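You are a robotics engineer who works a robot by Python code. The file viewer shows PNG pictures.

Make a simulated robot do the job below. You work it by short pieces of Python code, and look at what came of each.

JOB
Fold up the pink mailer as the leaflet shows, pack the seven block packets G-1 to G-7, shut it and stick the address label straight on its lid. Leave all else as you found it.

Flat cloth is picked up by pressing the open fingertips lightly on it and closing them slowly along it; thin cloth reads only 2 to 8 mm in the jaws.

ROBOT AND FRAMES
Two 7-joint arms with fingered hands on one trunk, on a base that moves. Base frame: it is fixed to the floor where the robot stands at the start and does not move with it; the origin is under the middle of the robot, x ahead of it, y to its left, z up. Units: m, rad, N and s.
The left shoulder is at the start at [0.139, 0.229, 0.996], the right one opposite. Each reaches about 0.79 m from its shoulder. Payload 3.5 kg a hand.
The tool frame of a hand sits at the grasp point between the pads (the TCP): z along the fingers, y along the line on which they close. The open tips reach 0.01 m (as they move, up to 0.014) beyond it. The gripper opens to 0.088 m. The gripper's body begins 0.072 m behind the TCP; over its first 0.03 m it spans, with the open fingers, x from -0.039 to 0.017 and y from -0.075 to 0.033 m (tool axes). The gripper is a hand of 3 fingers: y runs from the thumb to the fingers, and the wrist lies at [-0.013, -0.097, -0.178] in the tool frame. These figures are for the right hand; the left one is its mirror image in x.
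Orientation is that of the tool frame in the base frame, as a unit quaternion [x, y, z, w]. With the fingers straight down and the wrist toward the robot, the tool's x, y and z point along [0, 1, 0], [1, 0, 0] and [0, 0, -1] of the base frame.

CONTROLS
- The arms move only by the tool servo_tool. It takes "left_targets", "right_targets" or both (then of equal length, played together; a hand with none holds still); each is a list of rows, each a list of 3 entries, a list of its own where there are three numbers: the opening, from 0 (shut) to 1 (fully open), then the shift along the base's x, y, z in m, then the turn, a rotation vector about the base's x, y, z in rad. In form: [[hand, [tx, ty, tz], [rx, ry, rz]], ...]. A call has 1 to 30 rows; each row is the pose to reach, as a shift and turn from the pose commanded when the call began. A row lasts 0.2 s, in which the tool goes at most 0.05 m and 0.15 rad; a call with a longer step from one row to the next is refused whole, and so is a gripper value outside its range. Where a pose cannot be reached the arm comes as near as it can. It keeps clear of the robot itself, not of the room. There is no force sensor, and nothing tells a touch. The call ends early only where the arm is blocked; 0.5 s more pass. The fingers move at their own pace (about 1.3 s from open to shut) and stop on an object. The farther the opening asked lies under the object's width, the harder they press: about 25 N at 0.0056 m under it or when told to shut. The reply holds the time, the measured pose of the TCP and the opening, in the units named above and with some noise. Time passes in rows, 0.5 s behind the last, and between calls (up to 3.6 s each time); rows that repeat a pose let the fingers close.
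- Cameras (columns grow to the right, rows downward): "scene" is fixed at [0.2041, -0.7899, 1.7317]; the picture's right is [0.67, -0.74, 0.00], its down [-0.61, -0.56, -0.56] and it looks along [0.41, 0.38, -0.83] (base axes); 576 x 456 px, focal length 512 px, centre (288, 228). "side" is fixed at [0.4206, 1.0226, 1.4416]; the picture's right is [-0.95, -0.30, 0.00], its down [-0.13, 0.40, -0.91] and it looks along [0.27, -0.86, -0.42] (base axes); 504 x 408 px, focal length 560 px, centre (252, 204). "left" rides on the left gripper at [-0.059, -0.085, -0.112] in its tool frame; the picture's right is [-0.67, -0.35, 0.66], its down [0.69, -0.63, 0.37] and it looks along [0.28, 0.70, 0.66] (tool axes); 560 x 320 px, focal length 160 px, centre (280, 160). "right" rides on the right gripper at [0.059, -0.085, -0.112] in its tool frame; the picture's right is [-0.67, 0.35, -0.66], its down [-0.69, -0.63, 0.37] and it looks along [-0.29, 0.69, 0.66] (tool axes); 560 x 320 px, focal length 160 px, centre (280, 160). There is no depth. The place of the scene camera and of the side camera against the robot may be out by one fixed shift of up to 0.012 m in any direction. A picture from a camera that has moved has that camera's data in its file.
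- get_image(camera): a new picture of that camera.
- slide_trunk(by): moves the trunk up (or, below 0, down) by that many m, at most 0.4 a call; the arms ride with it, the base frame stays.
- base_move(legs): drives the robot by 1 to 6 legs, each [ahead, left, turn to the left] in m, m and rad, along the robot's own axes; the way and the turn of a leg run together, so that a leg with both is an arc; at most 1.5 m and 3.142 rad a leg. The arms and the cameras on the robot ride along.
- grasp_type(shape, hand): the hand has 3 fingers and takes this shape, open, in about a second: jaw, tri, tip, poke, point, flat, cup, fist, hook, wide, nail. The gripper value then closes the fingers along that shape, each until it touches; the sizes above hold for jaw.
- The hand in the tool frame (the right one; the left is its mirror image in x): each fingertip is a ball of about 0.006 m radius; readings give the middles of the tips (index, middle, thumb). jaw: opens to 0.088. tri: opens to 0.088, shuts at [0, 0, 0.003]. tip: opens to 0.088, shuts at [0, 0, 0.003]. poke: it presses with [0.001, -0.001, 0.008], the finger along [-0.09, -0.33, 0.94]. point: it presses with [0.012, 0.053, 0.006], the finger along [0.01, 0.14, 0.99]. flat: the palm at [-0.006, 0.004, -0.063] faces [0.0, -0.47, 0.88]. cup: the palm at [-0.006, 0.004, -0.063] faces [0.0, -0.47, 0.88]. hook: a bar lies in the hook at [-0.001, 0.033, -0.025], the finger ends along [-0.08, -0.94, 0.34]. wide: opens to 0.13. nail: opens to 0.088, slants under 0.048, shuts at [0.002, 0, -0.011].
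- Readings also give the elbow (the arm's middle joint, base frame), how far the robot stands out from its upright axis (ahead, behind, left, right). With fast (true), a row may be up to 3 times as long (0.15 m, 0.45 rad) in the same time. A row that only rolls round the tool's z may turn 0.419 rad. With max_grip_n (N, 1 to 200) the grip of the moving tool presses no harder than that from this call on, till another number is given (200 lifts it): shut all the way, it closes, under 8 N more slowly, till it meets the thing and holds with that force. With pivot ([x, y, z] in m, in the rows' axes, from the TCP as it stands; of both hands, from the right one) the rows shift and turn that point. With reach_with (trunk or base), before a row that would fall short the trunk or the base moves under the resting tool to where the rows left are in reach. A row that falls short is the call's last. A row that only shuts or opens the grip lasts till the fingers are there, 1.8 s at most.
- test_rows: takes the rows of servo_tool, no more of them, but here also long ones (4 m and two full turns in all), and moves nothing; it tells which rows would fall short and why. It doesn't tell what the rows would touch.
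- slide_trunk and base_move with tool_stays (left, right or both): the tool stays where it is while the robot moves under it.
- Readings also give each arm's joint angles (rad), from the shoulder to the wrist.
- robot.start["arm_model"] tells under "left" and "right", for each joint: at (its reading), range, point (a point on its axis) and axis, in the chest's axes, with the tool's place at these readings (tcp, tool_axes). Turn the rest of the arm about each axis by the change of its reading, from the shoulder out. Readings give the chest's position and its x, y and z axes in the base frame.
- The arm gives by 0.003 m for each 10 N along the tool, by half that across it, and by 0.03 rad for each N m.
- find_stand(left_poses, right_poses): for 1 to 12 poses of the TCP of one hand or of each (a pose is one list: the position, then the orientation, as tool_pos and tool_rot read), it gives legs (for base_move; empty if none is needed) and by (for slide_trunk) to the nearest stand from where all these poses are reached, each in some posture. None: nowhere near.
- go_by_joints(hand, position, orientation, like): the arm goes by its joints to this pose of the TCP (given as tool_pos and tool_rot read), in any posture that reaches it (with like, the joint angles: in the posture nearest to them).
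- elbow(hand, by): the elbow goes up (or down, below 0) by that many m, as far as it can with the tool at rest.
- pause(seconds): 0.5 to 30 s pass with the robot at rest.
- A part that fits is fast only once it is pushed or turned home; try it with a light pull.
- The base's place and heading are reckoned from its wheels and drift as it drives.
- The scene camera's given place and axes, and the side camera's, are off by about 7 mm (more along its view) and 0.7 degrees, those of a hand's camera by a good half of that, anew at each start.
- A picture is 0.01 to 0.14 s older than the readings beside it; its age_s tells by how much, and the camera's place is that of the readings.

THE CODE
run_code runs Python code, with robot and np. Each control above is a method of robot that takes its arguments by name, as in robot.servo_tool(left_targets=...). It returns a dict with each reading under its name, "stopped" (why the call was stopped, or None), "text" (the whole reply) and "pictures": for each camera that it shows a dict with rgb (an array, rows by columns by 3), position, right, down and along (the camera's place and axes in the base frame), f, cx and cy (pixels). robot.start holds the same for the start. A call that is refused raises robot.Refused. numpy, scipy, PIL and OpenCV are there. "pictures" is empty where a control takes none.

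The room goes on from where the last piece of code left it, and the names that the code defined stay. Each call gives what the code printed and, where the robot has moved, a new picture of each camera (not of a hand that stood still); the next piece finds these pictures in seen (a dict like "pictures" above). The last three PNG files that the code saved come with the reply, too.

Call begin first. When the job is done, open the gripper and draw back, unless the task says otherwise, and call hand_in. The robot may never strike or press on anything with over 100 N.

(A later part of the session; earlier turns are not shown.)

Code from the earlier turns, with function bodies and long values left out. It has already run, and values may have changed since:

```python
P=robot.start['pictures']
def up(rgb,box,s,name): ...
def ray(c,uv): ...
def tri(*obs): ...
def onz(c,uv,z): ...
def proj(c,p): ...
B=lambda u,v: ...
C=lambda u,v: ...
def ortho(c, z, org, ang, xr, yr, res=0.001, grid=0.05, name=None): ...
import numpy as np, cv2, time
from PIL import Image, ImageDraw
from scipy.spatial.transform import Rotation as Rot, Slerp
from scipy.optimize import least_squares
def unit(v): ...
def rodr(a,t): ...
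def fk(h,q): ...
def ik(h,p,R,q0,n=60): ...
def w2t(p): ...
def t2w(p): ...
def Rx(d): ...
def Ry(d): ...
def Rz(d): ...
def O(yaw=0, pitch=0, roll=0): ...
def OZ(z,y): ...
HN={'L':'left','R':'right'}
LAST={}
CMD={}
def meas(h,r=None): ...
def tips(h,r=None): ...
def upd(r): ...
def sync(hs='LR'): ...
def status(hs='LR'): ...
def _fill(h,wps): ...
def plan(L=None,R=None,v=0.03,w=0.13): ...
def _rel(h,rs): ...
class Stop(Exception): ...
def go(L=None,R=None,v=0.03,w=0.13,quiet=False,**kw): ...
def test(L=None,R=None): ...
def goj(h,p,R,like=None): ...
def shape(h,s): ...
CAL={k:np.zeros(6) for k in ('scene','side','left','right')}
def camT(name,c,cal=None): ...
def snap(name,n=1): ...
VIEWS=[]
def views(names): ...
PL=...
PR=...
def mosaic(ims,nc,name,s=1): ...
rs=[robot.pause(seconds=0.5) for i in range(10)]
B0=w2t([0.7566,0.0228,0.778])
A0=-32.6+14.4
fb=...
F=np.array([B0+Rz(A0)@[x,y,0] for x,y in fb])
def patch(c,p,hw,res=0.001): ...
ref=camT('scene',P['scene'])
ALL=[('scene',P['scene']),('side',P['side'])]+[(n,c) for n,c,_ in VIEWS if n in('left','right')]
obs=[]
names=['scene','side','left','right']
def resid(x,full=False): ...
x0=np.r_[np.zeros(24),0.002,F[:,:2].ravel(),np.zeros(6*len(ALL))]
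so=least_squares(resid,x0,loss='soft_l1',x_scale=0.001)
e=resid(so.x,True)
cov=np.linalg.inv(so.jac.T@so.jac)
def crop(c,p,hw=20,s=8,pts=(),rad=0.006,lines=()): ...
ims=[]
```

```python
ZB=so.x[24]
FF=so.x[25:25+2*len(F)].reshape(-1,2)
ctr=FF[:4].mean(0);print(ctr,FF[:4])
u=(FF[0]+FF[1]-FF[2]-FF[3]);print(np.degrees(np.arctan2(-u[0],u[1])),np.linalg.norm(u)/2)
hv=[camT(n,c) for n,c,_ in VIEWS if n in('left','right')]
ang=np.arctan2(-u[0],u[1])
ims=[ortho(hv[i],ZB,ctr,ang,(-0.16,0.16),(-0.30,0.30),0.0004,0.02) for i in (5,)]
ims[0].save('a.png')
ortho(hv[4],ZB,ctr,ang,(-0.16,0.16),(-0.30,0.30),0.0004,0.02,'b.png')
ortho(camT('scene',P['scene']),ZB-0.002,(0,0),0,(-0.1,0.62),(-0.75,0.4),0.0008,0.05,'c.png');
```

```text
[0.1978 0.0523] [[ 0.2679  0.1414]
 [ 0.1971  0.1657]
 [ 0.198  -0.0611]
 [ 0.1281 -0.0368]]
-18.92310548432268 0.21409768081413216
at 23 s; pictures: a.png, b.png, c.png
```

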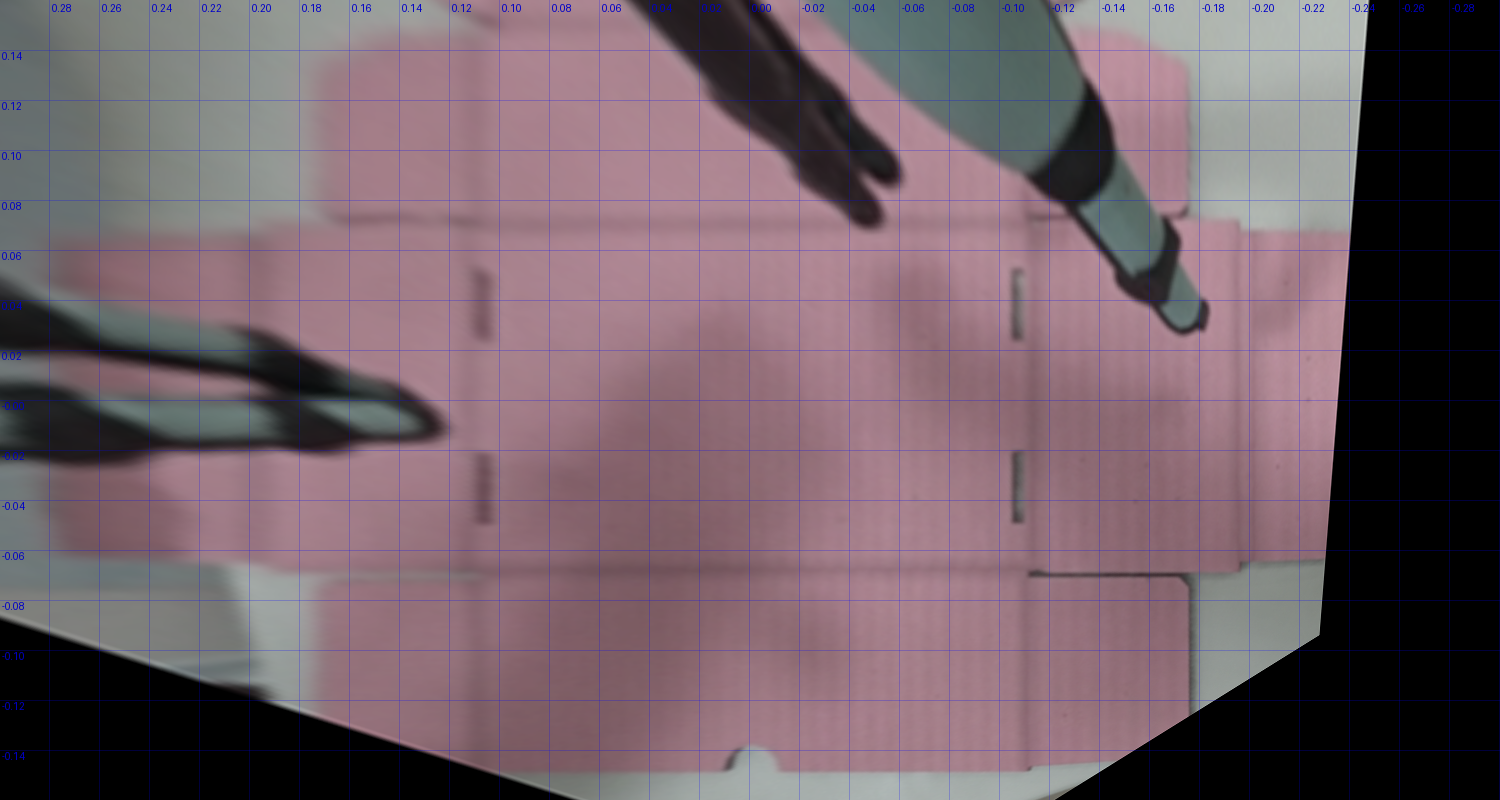

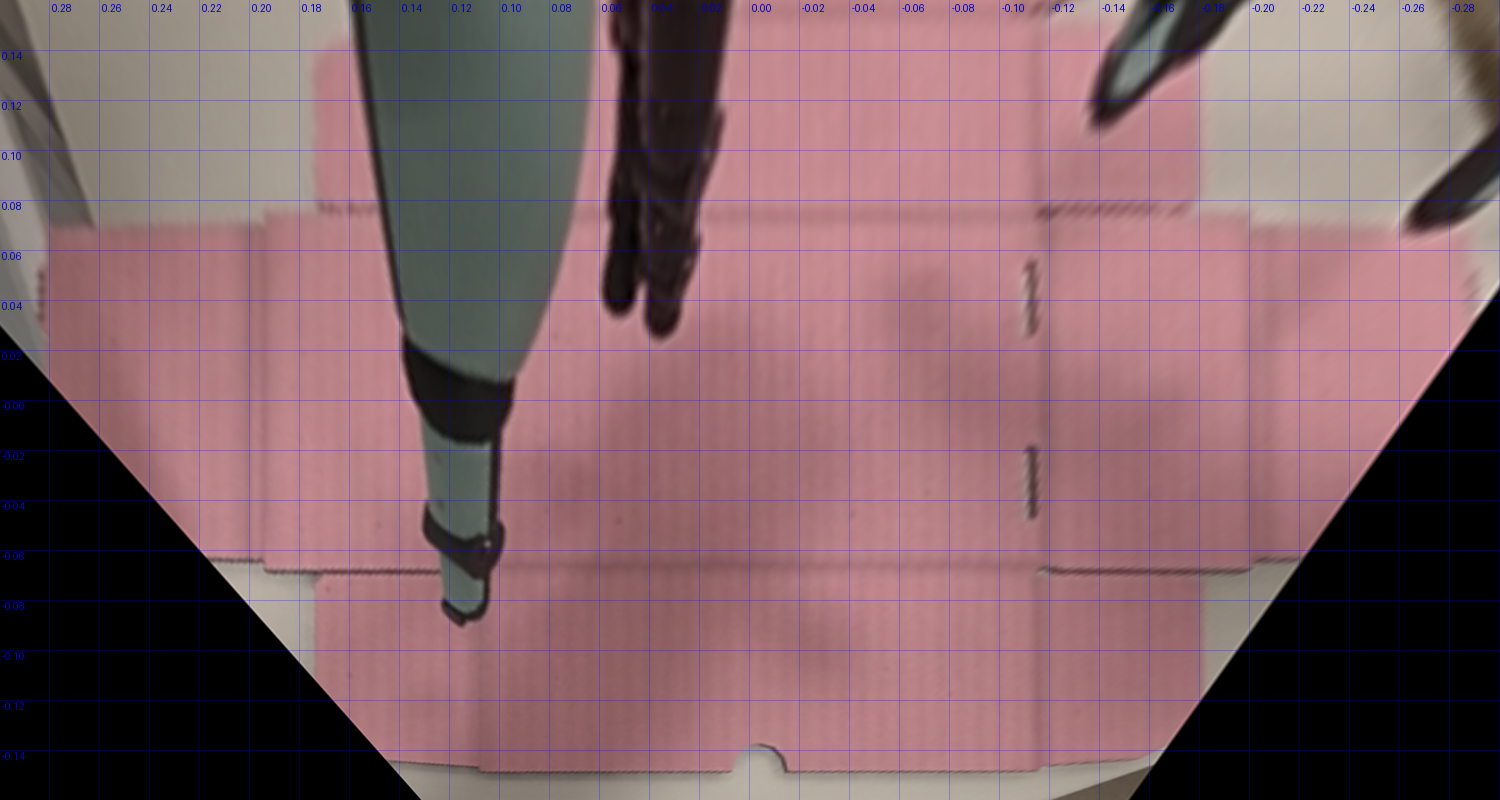

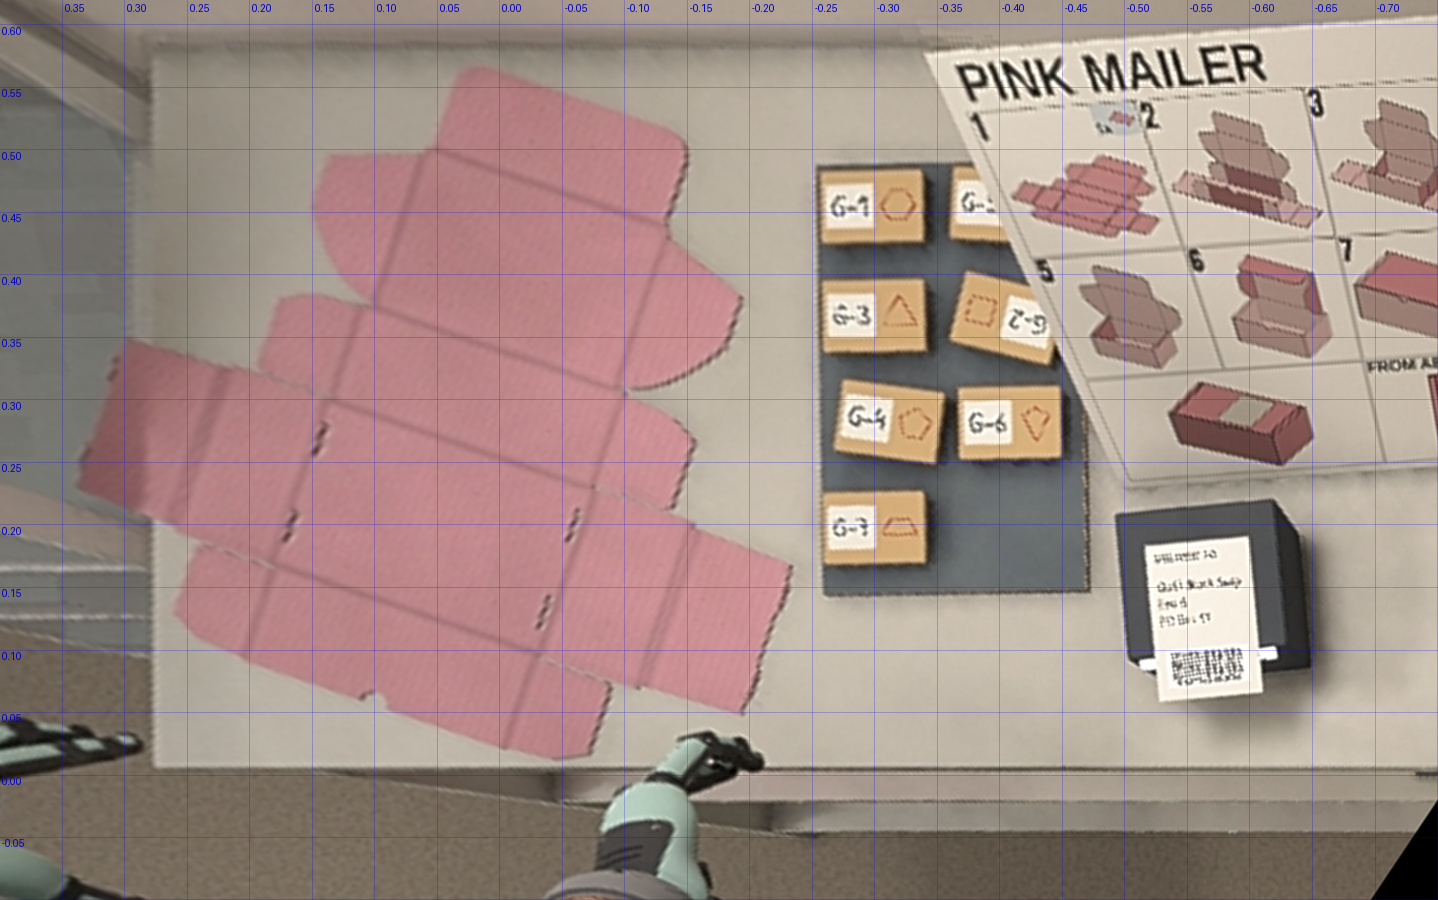

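```python
lib3=r'''
def fine(L=None,R=None,tol=0.0006,n=2,**kw):
    # free-air move with correction of the standing error
    go(L=L,R=R,quiet=True,**kw)
    hs=[h for h,x in (('L',L),('R',R)) if x is not None]
    for i in range(n):
        T={}
        for h in hs:
            p,Rm=meas(h);e=np.linalg.norm(p-CMD[h][0]);a=Rot.from_matrix(Rm@CMD[h][1].T).magnitude()
            if e>0.012 or a>0.06: print('BIG ERROR',h,p-CMD[h][0],a);status(h);raise Stop('big error')
            if e>tol or a>0.008: T[h]=tuple(CMD[h]);sync(h)
        if not T: break
        go(quiet=True,**T)
    status(hs)
'''
exec(lib3)
BOX=dict(p=np.array([ctr[0]+0.0005,ctr[1]-0.001,ZB]),yaw=-18.9)
def bx(x,y,z=0): return BOX['p']+Rz(BOX['yaw'])@np.array([x,y,z])
print(tri((camT('scene',P['scene']),(139,41)),(camT('side',P['side']),(159.5,305))))
fine(L=(bx(-0.01,0.085,0.03),O(-35,0),0),R=(bx(-0.01,-0.085,0.03),O(15,0),0))
upd(robot.pause(seconds=1.0));print(LAST['left_fingertips'],LAST['right_fingertips'])
for z in (0.018,0.015,0.013,0.011,0.010,0.009,0.008,0.007,0.006,0.005):
    go(L=(bx(-0.01,0.085,z),),R=(bx(-0.01,-0.085,z),),quiet=True)
    e=[(meas(h)[0]-CMD[h][0])*1000 for h in 'LR']
    print(z,e[0].round(1),e[1].round(1),tips('L')[:,2],tips('R')[:,2])
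    if max(e[0][2],e[1][2])>1.8: break
```

```text
(array([0.183 , 0.3347, 0.1053]), array([0.0006, 0.0006]))
L p [0.2147 0.1341 0.036 ] err mm [-1.7 -0.9 -0.3] deg [-0.3 -0.1  0.4] w 0.0 q [ 1.73  1.06 -1.19  1.5   1.74 -1.12  0.58] elb [-0.08  0.39  0.21]
R p [ 0.161  -0.026   0.0369] err mm [-0.3 -0.1  0.6] deg [0.2 0.4 0.2] w 0.0 q [ 1.52  0.61 -0.78  1.68  1.37 -1.9   1.48] elb [-0.05 -0.31  0.12]
[[-0.0043, -0.0036, 0.0008], [0.01, 0.0005, 0.0021], [0.002, 0.0052, -0.0015]] [[0.0049, -0.0039, 0.0001], [-0.0101, 0.0008, 0.0028], [-0.0028, 0.0021, -0.0003]]
0.018 [-2.6 -0.3  1.6] [-2.1 -0.9 -0.8] [0.0251 0.0241 0.0274] [0.0234 0.0204 0.0238]
0.015 [-0.7 -1.2  0.7] [-0.5 -1.5 -0.8] [0.0212 0.0201 0.0235] [0.0204 0.0174 0.0208]
0.013 [-1.7  0.3  0.2] [-1.3 -1.6  0.2] [0.0187 0.0177 0.021 ] [0.0194 0.0164 0.0198]
0.011 [-1.6 -0.1 -0.2] [-0.3 -1.6 -2. ] [0.0163 0.0153 0.0186] [0.0152 0.0122 0.0156]
0.01 [-1.9 -0.3  1.2] [ 0.7 -1.1 -1.5] [0.0167 0.0157 0.019 ] [0.0147 0.0112 0.0151]
0.009 [-2.2 -1.9  0.7] [ 0.7 -1.1 -0.7] [0.0152 0.0142 0.0175] [0.0145 0.0122 0.0149]
0.008 [-1.9 -2.2  1.5] [ 0.7 -1.   0. ] [0.015  0.014  0.0173] [0.0142 0.0119 0.0146]
0.007 [-2.  -2.2  2.4] [ 0.8 -1.1  1. ] [0.0149 0.0139 0.0172] [0.0142 0.0119 0.0146]
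at 33 s; pictures: scene, right, left, side
```

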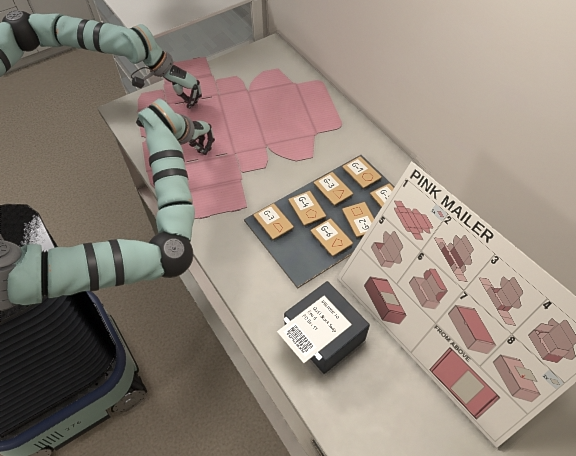

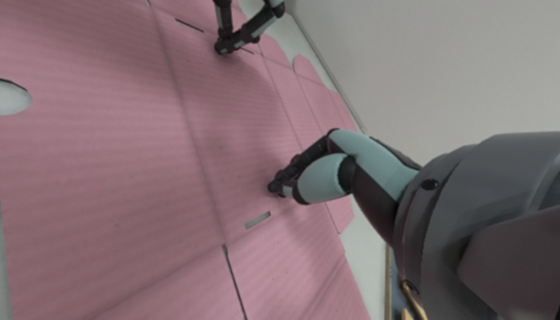

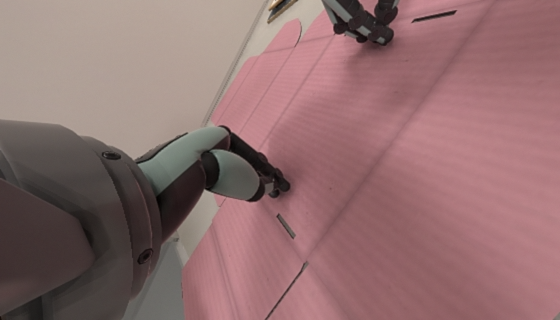

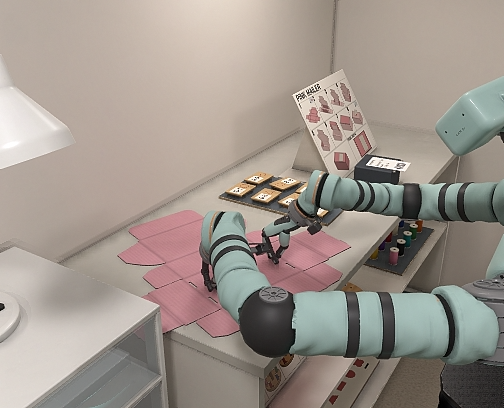

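```python
def drag(p,yaw,hs='LR',v=0.01,n=None):
    p=np.array([p[0],p[1],BOX['p'][2]]);p0=BOX['p'].copy();y0=BOX['yaw']
    n=n or max(2,int(np.ceil(max(np.linalg.norm(p-p0)/v,abs(yaw-y0)/2.5))))
    W={h:[] for h in hs}
    for s in np.linspace(0,1,n+1)[1:]:
        D=Rz(s*(yaw-y0))
        for h in hs: W[h].append((p0+s*(p-p0)+D@(CMD[h][0]-p0),D@CMD[h][1]))
    go(**W);BOX['p']=p;BOX['yaw']=yaw
drag((0.16,0.035),-18.9)
# blank model
A_=0.0695;B_=0.112;TH=0.0016
def mir(P): return [(x,-y) for x,y in P]
PAN={}
PAN['base']=(None,None,None,[(-A_,-B_),(A_,-B_),(A_,B_),(-A_,B_)])
PAN['F']=('base',(-A_,0),(0,1),[(-A_,-0.1105),(-A_,0.1105),(-0.149,0.1105),(-0.149,0.011),(-0.141,0.008),(-0.138,0),(-0.141,-0.008),(-0.149,-0.011),(-0.149,-0.1105)])
PAN['B']=('base',(A_,0),(0,-1),[(A_,-0.1105),(A_,0.1105),(0.151,0.1105),(0.151,-0.1105)])
PAN['lid']=('B',(0.151,0),(0,-1),[(0.151,-0.102),(0.151,0.102),(0.287,0.102),(0.287,-0.102)])
PAN['tuck']=('lid',(0.287,0),(0,-1),[(0.287,-0.098),(0.287,0.098),(0.343,0.098),(0.357,0.092),(0.363,0.078),(0.363,-0.078),(0.357,-0.092),(0.343,-0.098)])
for s,k in ((1,'L'),(-1,'R')):
    m=(lambda P:P) if s==1 else mir
    PAN['eF'+k]=('F',(0,s*0.1105),(s,0),m([(-0.0715,0.1105),(-0.0715,0.172),(-0.075,0.1755),(-0.131,0.1755),(-0.143,0.151),(-0.147,0.1105)]))
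    PAN['eB'+k]=('B',(0,s*0.1105),(s,0),m([(0.0725,0.1105),(0.0725,0.172),(0.076,0.1755),(0.133,0.1755),(0.145,0.151),(0.149,0.1105)]))
    PAN['S'+k]=('base',(0,s*B_),(s,0),m([(-0.070,B_),(-0.070,0.195),(0.070,0.195),(0.070,B_)]))
    PAN['T'+k]=('S'+k,(0,s*0.195),(s,0),m([(-0.066,0.195),(-0.066,0.202),(0.066,0.202),(0.066,0.195)]))
    PAN['I'+k]=('T'+k,(0,s*0.202),(s,0),m([(-0.066,0.202),(-0.063,0.281),(-0.049,0.281),(-0.047,0.284),(-0.026,0.284),(-0.024,0.281),(0.024,0.281),(0.026,0.284),(0.047,0.284),(0.049,0.281),(0.063,0.281),(0.066,0.202)]))
    PAN['W'+k]=('lid',(0,s*0.102),(s,0),m([(0.153,0.102),(0.163,0.131),(0.185,0.158),(0.211,0.175),(0.254,0.175),(0.281,0.102)]))
ANG={k:0.0 for k in PAN if k!='base'}
def frames(box=None,ang=None):
    box=box or BOX;a=dict(ANG);a.update(ang or {})
    Fm={'base':(Rz(box['yaw'])@Ry(box.get('pitch',0))@Rx(box.get('roll',0)),np.array(box['p'],float))}
    for k,(par,pt,ax,poly) in PAN.items():
        if par is None: continue
        R0,t0=Fm[par];Ri=rodr(np.array([ax[0],ax[1],0.]),np.radians(a[k]));q=np.array([pt[0],pt[1],0.])
        Fm[k]=(R0@Ri,t0+R0@(q-Ri@q))
    return Fm
def pp(k,x,y,z=0,box=None,**ang):
    R,t=frames(box,ang)[k];return t+R@np.array([x,y,z])
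def polys(box=None,ang=None):
    Fm=frames(box,ang);return {k:np.array([Fm[k][1]+Fm[k][0]@[x,y,0] for x,y in PAN[k][3]]) for k in PAN}
def over(c,box=None,ang=None,s=None,ctr=None,rad=0.3,only=None,W=800,draw=True):
    if c['name'] in('left','right') and ctr is None: x0,y0,x1,y1=0,0,560,320
    else:
        ctr=(box or BOX)['p']+[0.05,0,0.05] if ctr is None else np.array(ctr)
        u=proj(c,ctr);r=rad*c['f']/((ctr-c['position'])@c['along'])
        x0,y0,x1,y1=[int(a) for a in (u[0]-r,u[1]-r*0.85,u[0]+r,u[1]+r*0.85)]
    s=s or W/(x1-x0)
    im=Image.fromarray(c['rgb']).crop((x0,y0,x1,y1)).resize((int((x1-x0)*s),int((y1-y0)*s)),Image.BICUBIC);d=ImageDraw.Draw(im,'RGBA')
    if draw:
      for k,Q in polys(box,ang).items():
        if only and k not in only: continue
        for a,b in zip(Q,np.roll(Q,-1,0)):
            za,zb=(a-c['position'])@c['along'],(b-c['position'])@c['along']
            if za<0.02 and zb<0.02: continue
            if za<0.02: a=a+(b-a)*(0.02-za)/(zb-za)
            if zb<0.02: b=b+(a-b)*(0.02-zb)/(za-zb)
            d.line([tuple((proj(c,a)-[x0,y0])*s),tuple((proj(c,b)-[x0,y0])*s)],fill=(0,255,255,150))
    return im
CAMS={}
def look(names=('scene','side'),draw=True,new=True,name='a.png',**kw):
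    for n in names:
        if new: CAMS[n]=snap(n)
    mosaic([over(CAMS[n],draw=draw,**kw) for n in names],2 if len(names)>1 else 1,name)
look(rad=0.36)
```

```text
L p [0.1755 0.1189 0.0162] err mm [-2.5  0.2  2.9] deg [0.  0.2 0.5] w 0.0 q [ 1.72  1.1  -1.25  1.7   1.61 -1.08  0.77] elb [-0.09  0.4   0.21]
R p [ 0.1227 -0.0435  0.0163] err mm [-0.3 -1.3  3. ] deg [0.2 0.1 0. ] w 0.0 q [ 1.43  0.69 -0.79  1.87  1.37 -1.94  1.58] elb [-0.06 -0.34  0.1 ]
at 34 s; pictures: scene, right, left, side, a.png
```

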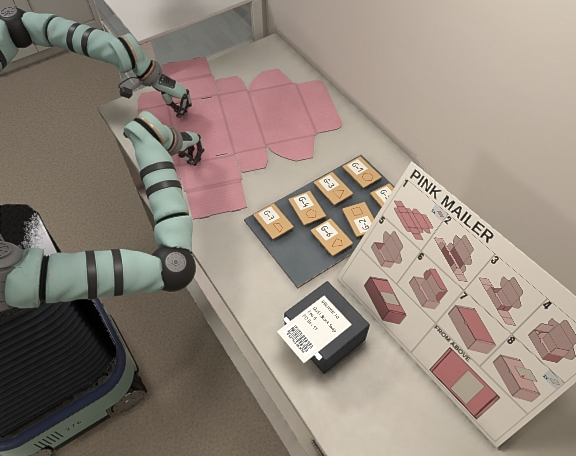

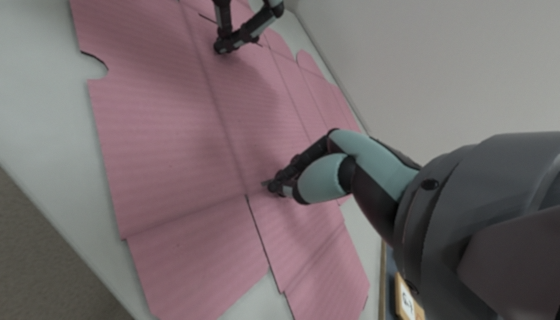

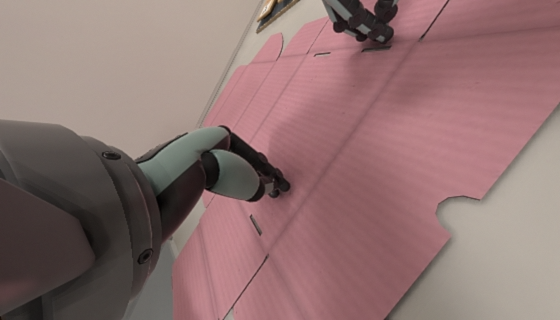

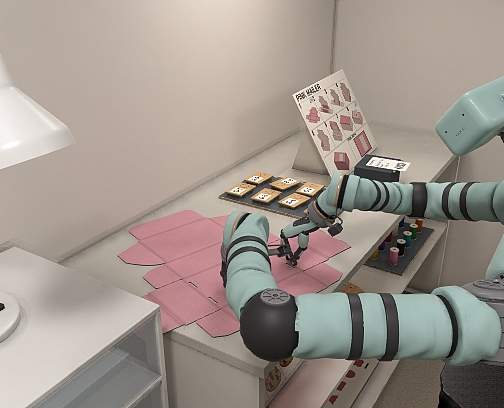

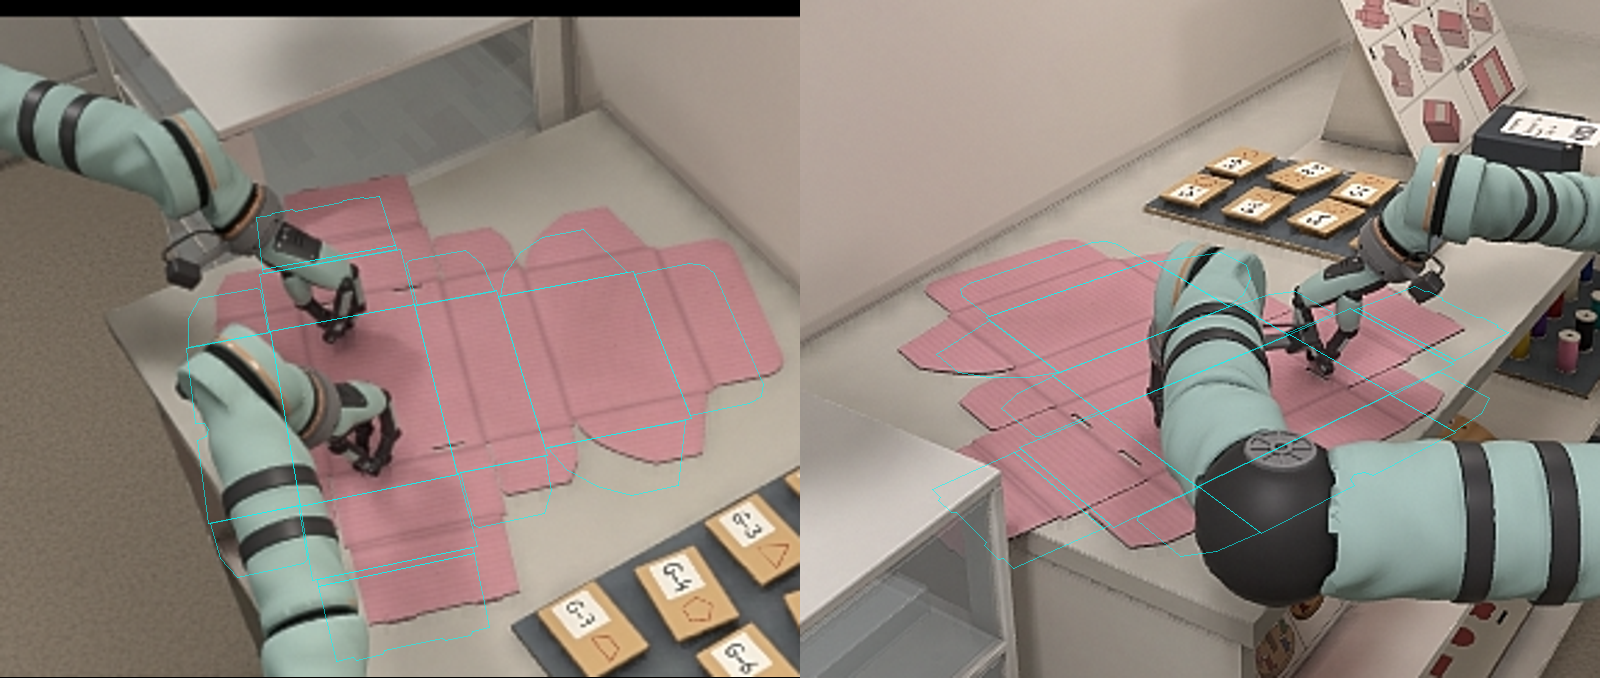

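```python
BOX=dict(p=np.array([ctr[0]+0.0005,ctr[1]-0.001,ZB]),yaw=-18.9)
go(L=([0.12,0.16,0.07],O(-60,0),0.3),R=([0.12,-0.06,0.07],O(-10,0),0.3))
ims=[];SH={}
for s in ('nail','point','poke','hook','flat'):
    r=shape('L',s);r=shape('R',s);SH[s]=r['right_fingertips']
    ims.append(crop(snap('scene'),meas('L')[0]+[0,0.02,0.04],40,4.5,tips('L')))
    c=snap('right');ims.append(Image.fromarray(c['rgb']).crop((190,70,430,310)).resize((360,360),Image.BICUBIC))
mosaic(ims,4,'a.png')
```

```text
L p [0.1196 0.1589 0.0692] err mm [-0.4 -1.1 -0.8] deg [-0.   0.  -0.1] w 0.0237 q [ 1.68  1.31 -1.09  1.8   2.12 -1.17  0.12] elb [-0.13  0.45  0.23]
R p [ 0.121  -0.0597  0.0702] err mm [1.  0.3 0.2] deg [0.3 0.3 0.2] w 0.0249 q [ 1.68  0.73 -0.92  1.86  1.71 -2.33  2.29] elb [-0.04 -0.33  0.17]
L nail [[-0.001, 0.0491, 0.0022], [0.0079, -0.0029, -0.0377], [0.0002, -0.0488, 0.0024]] None
R nail [[0.0001, 0.0486, 0.002], [-0.0079, -0.0025, -0.037], [-0.0002, -0.0493, 0.0019]] None
L point [[-0.0107, 0.0523, 0.0012], [0.0072, -0.0065, -0.0425], [-0.0144, 0.0276, -0.0236]] None
R point [[0.0116, 0.0547, -0.0014], [-0.008, -0.0054, -0.0428], [0.0156, 0.0287, -0.0231]] None
L poke [[-0.0013, 0.0062, 0.0044], [0.0065, -0.0024, -0.0371], [-0.0089, 0.0002, -0.0314]] None
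R poke [[0.0007, 0.0032, 0.0036], [-0.008, -0.0029, -0.0373], [0.0088, 0.001, -0.0324]] None
L hook [[-0.0069, 0.0302, -0.0125], [0.0093, 0.0336, -0.0065], [-0.0414, 0.0413, -0.0351]] None
R hook [[0.0074, 0.0304, -0.0119], [-0.009, 0.0328, -0.0074], [0.0412, 0.0422, -0.0358]] None
L flat [[-0.0098, 0.0766, -0.0176], [0.0091, 0.0849, -0.0114], [-0.0346, 0.0471, -0.0381]] None
R flat [[0.0088, 0.0783, -0.0176], [-0.0094, 0.0849, -0.0121], [0.0349, 0.0472, -0.0376]] None
at 49 s; pictures: scene, right, left, side, a.png
```

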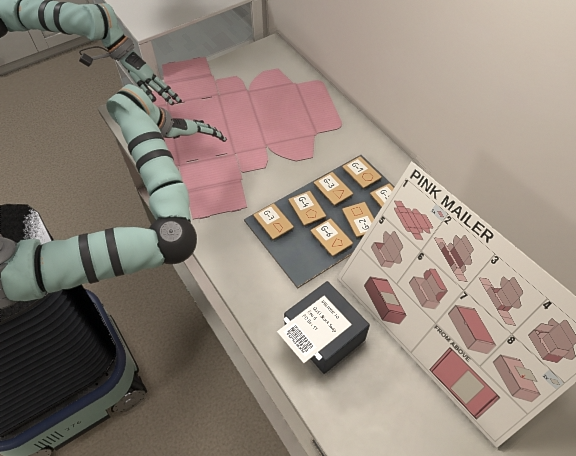

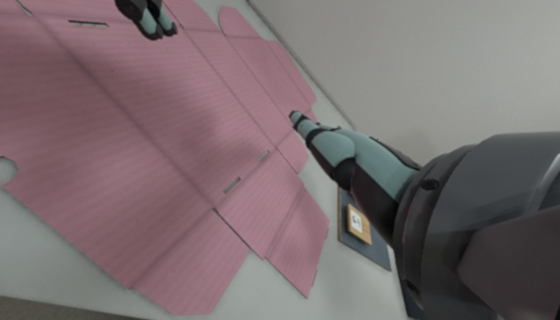

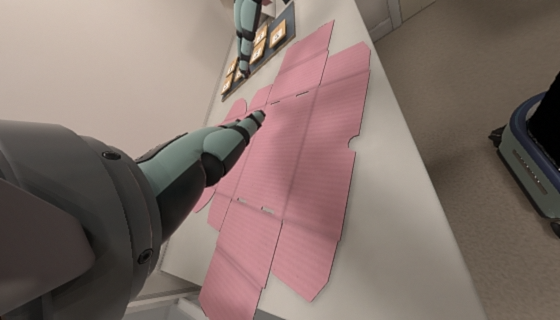

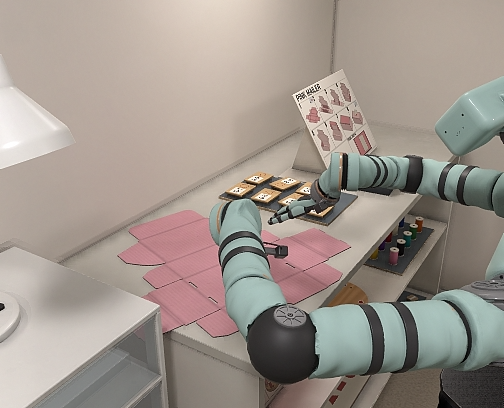

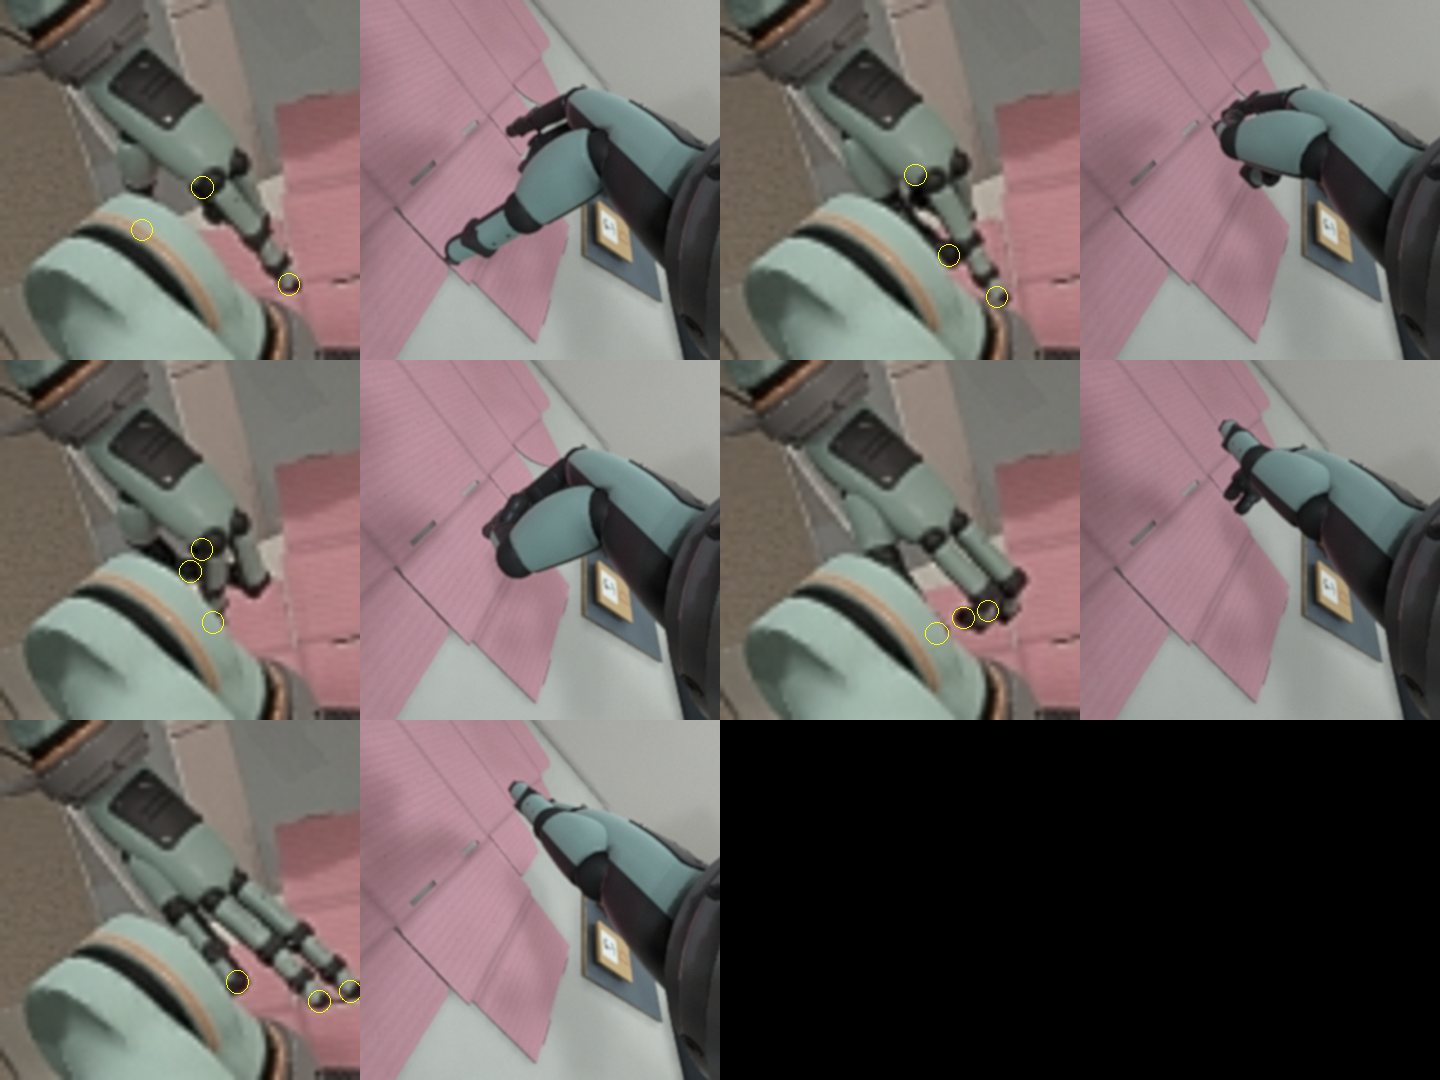

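```python
def tipoff(h,i): return np.array(LAST[HN[h]+'_fingertips'][i])
def at(p,R,off,g=None): return (np.array(p,float)-R@np.array(off),R,g)
oL,oR=tipoff('L',1),tipoff('R',1)
RL,RR=O(-35,5),O(5,5)
go(L=at(bx(0.02,0.085,0.03),RL,oL),R=at(bx(0.02,-0.085,0.03),RR,oR))
for z in (0.012,0.008,0.006,0.004,0.002,0.0,-0.002):
    go(L=at(bx(0.02,0.085,z),RL,oL),R=at(bx(0.02,-0.085,z),RR,oR),quiet=True)
    e=[(meas(h)[0]-CMD[h][0])*1000 for h in 'LR']
    print(z,e[0].round(1),e[1].round(1),tips('L')[:,2],tips('R')[:,2],tipoff('L',1),tipoff('R',1))
    if max(e[0][2],e[1][2])>2.5: break
drag((0.175,0.042),-18.9)
look(rad=0.36)
```

```text
L p [0.1664 0.1672 0.0127] err mm [-1.9 -0.9  0.2] deg [-0.4  0.2  0.3] w 0.0807 q [ 1.59  1.27 -1.18  1.81  1.56 -0.93  0.66] elb [-0.12  0.45  0.2 ]
R p [ 0.1069 -0.0325  0.0138] err mm [ 1.3  1.  -3. ] deg [0.2 0.3 0.3] w 0.0809 q [ 1.46  0.67 -0.88  1.97  1.32 -2.1   1.95] elb [-0.06 -0.33  0.1 ]
0.012 [-2.  -0.1 -0.4] [ 0.7 -0.4 -0.5] [0.0221 0.0181 0.0382] [0.0265 0.021  0.041 ] [ 0.0087  0.0889 -0.0161] [-0.0088  0.0897 -0.0155]
0.008 [-1.7  1.5 -0.4] [ 0.5 -1.2 -1.4] [0.0179 0.014  0.0341] [0.0216 0.0161 0.0361] [ 0.0087  0.0889 -0.0161] [-0.0088  0.0897 -0.0155]
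0.006 [-1.9  0.1  0.4] [ 0.7 -1.1 -0.2] [0.0169 0.013  0.0329] [0.0208 0.0153 0.0353] [ 0.0087  0.0889 -0.0161] [-0.0088  0.0897 -0.0155]
0.004 [-3.5  0.9  1.2] [ 0.1 -1.7 -0.4] [0.0157 0.0137 0.0317] [0.0186 0.0131 0.0331] [ 0.0088  0.0897 -0.0179] [-0.0088  0.0897 -0.0155]
0.002 [-2.  -1.2  2.2] [-1.1 -2.3  0.3] [0.0149 0.013  0.0308] [0.0173 0.0131 0.0318] [ 0.0093  0.0906 -0.0179] [-0.0083  0.0891 -0.0168]
0.0 [-3.4 -1.3  1.4] [-0.7 -0.9 -0.7] [0.0121 0.0112 0.028 ] [0.0146 0.0114 0.0289] [ 0.0098  0.0905 -0.019 ] [-0.0094  0.0912 -0.0177]
-0.002 [-1.2 -0.7  3.7] [-0.3 -1.2  1.4] [0.0127 0.0113 0.0286] [0.0149 0.0117 0.0291] [ 0.0091  0.0918 -0.0184] [-0.0094  0.0912 -0.0177]
L p [ 0.1435  0.1581 -0.0163] err mm [-1.6 -0.7  3.2] deg [-0.7 -0.7  0.4] w 0.0807 q [ 1.53  1.28 -1.21  1.9   1.38 -0.87  0.79] elb [-0.13  0.45  0.2 ]
R p [ 0.082  -0.0443 -0.0144] err mm [-0.4 -1.5  0.8] deg [ 0.3 -0.1  0.2] w 0.0809 q [ 1.37  0.69 -0.92  2.07  1.24 -2.09  1.99] elb [-0.07 -0.34  0.08]
at 56 s; pictures: scene, right, left, side, a.png
```

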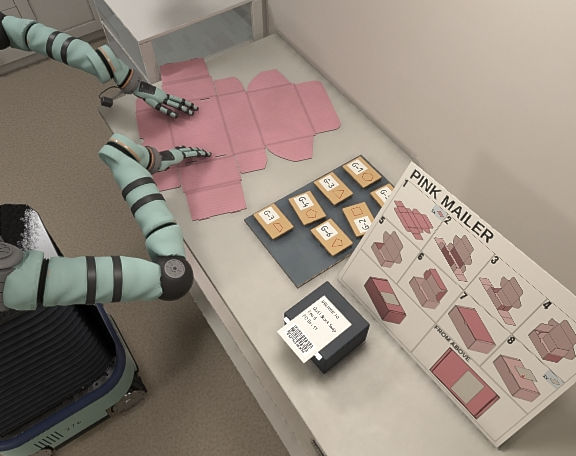

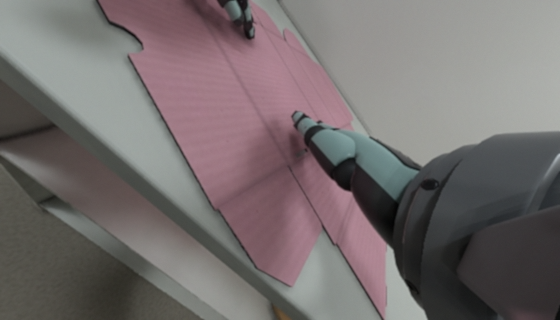

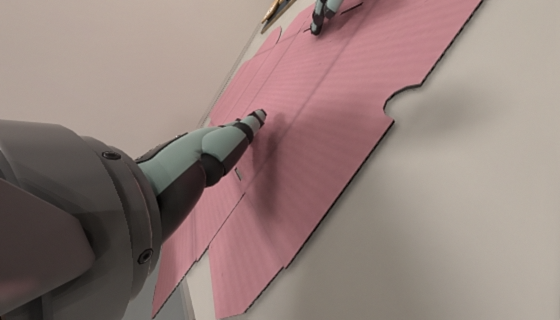

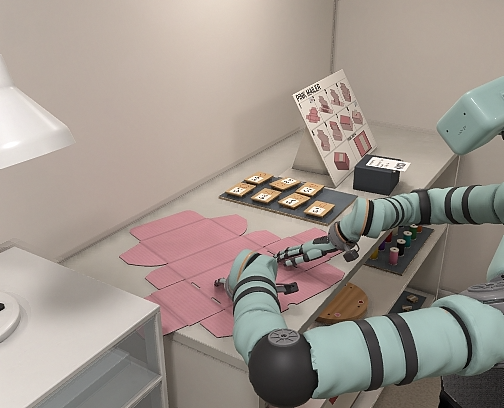

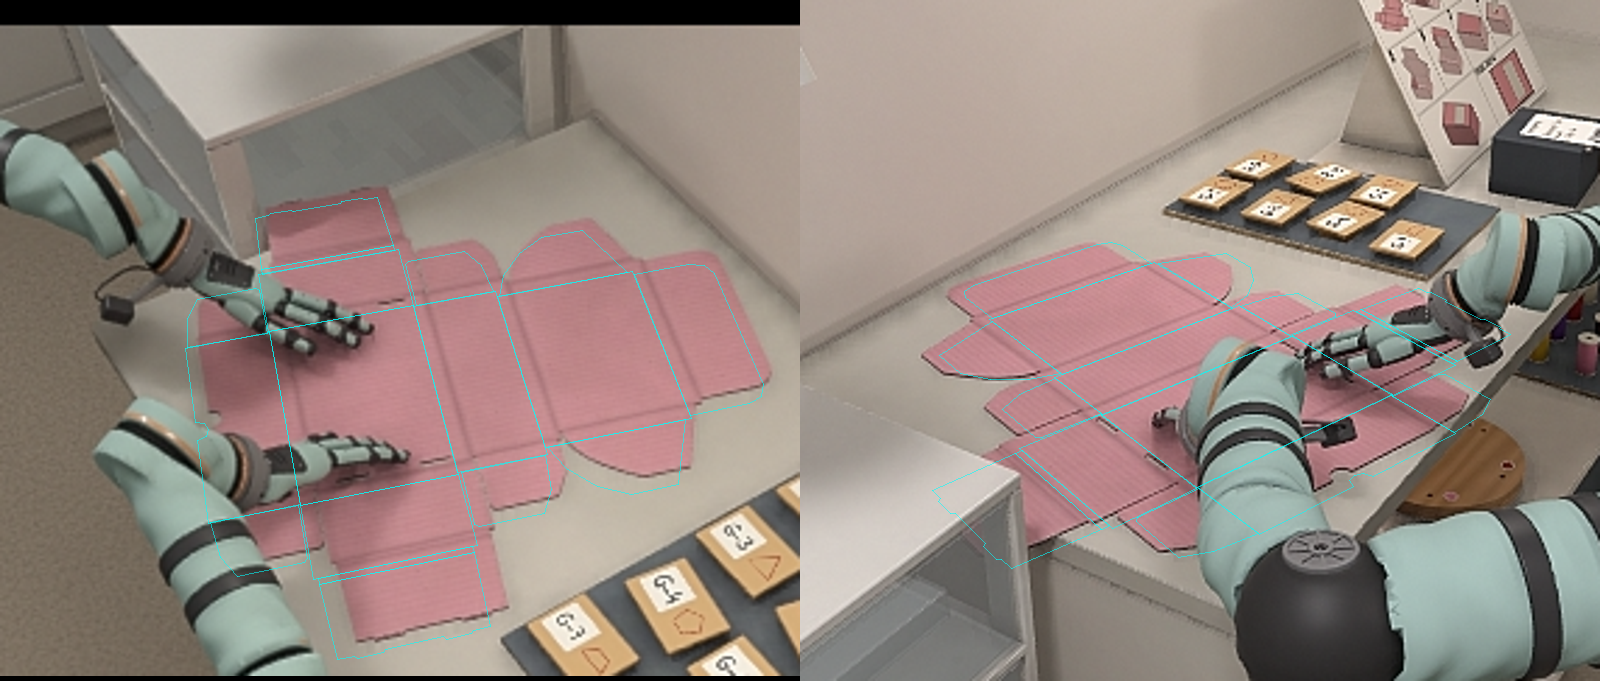

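```python
cl=snap('left',3);cr=snap('right',3)
up(cl['rgb'],(180,0,540,320),4,'a.png');up(cr['rgb'],(60,0,420,320),4,'b.png')
print(cl['position'],cr['position'])
```

```text
[0.023  0.1659 0.087 ] [-0.0256  0.006   0.093 ]
at 56 s; pictures: a.png, b.png
```

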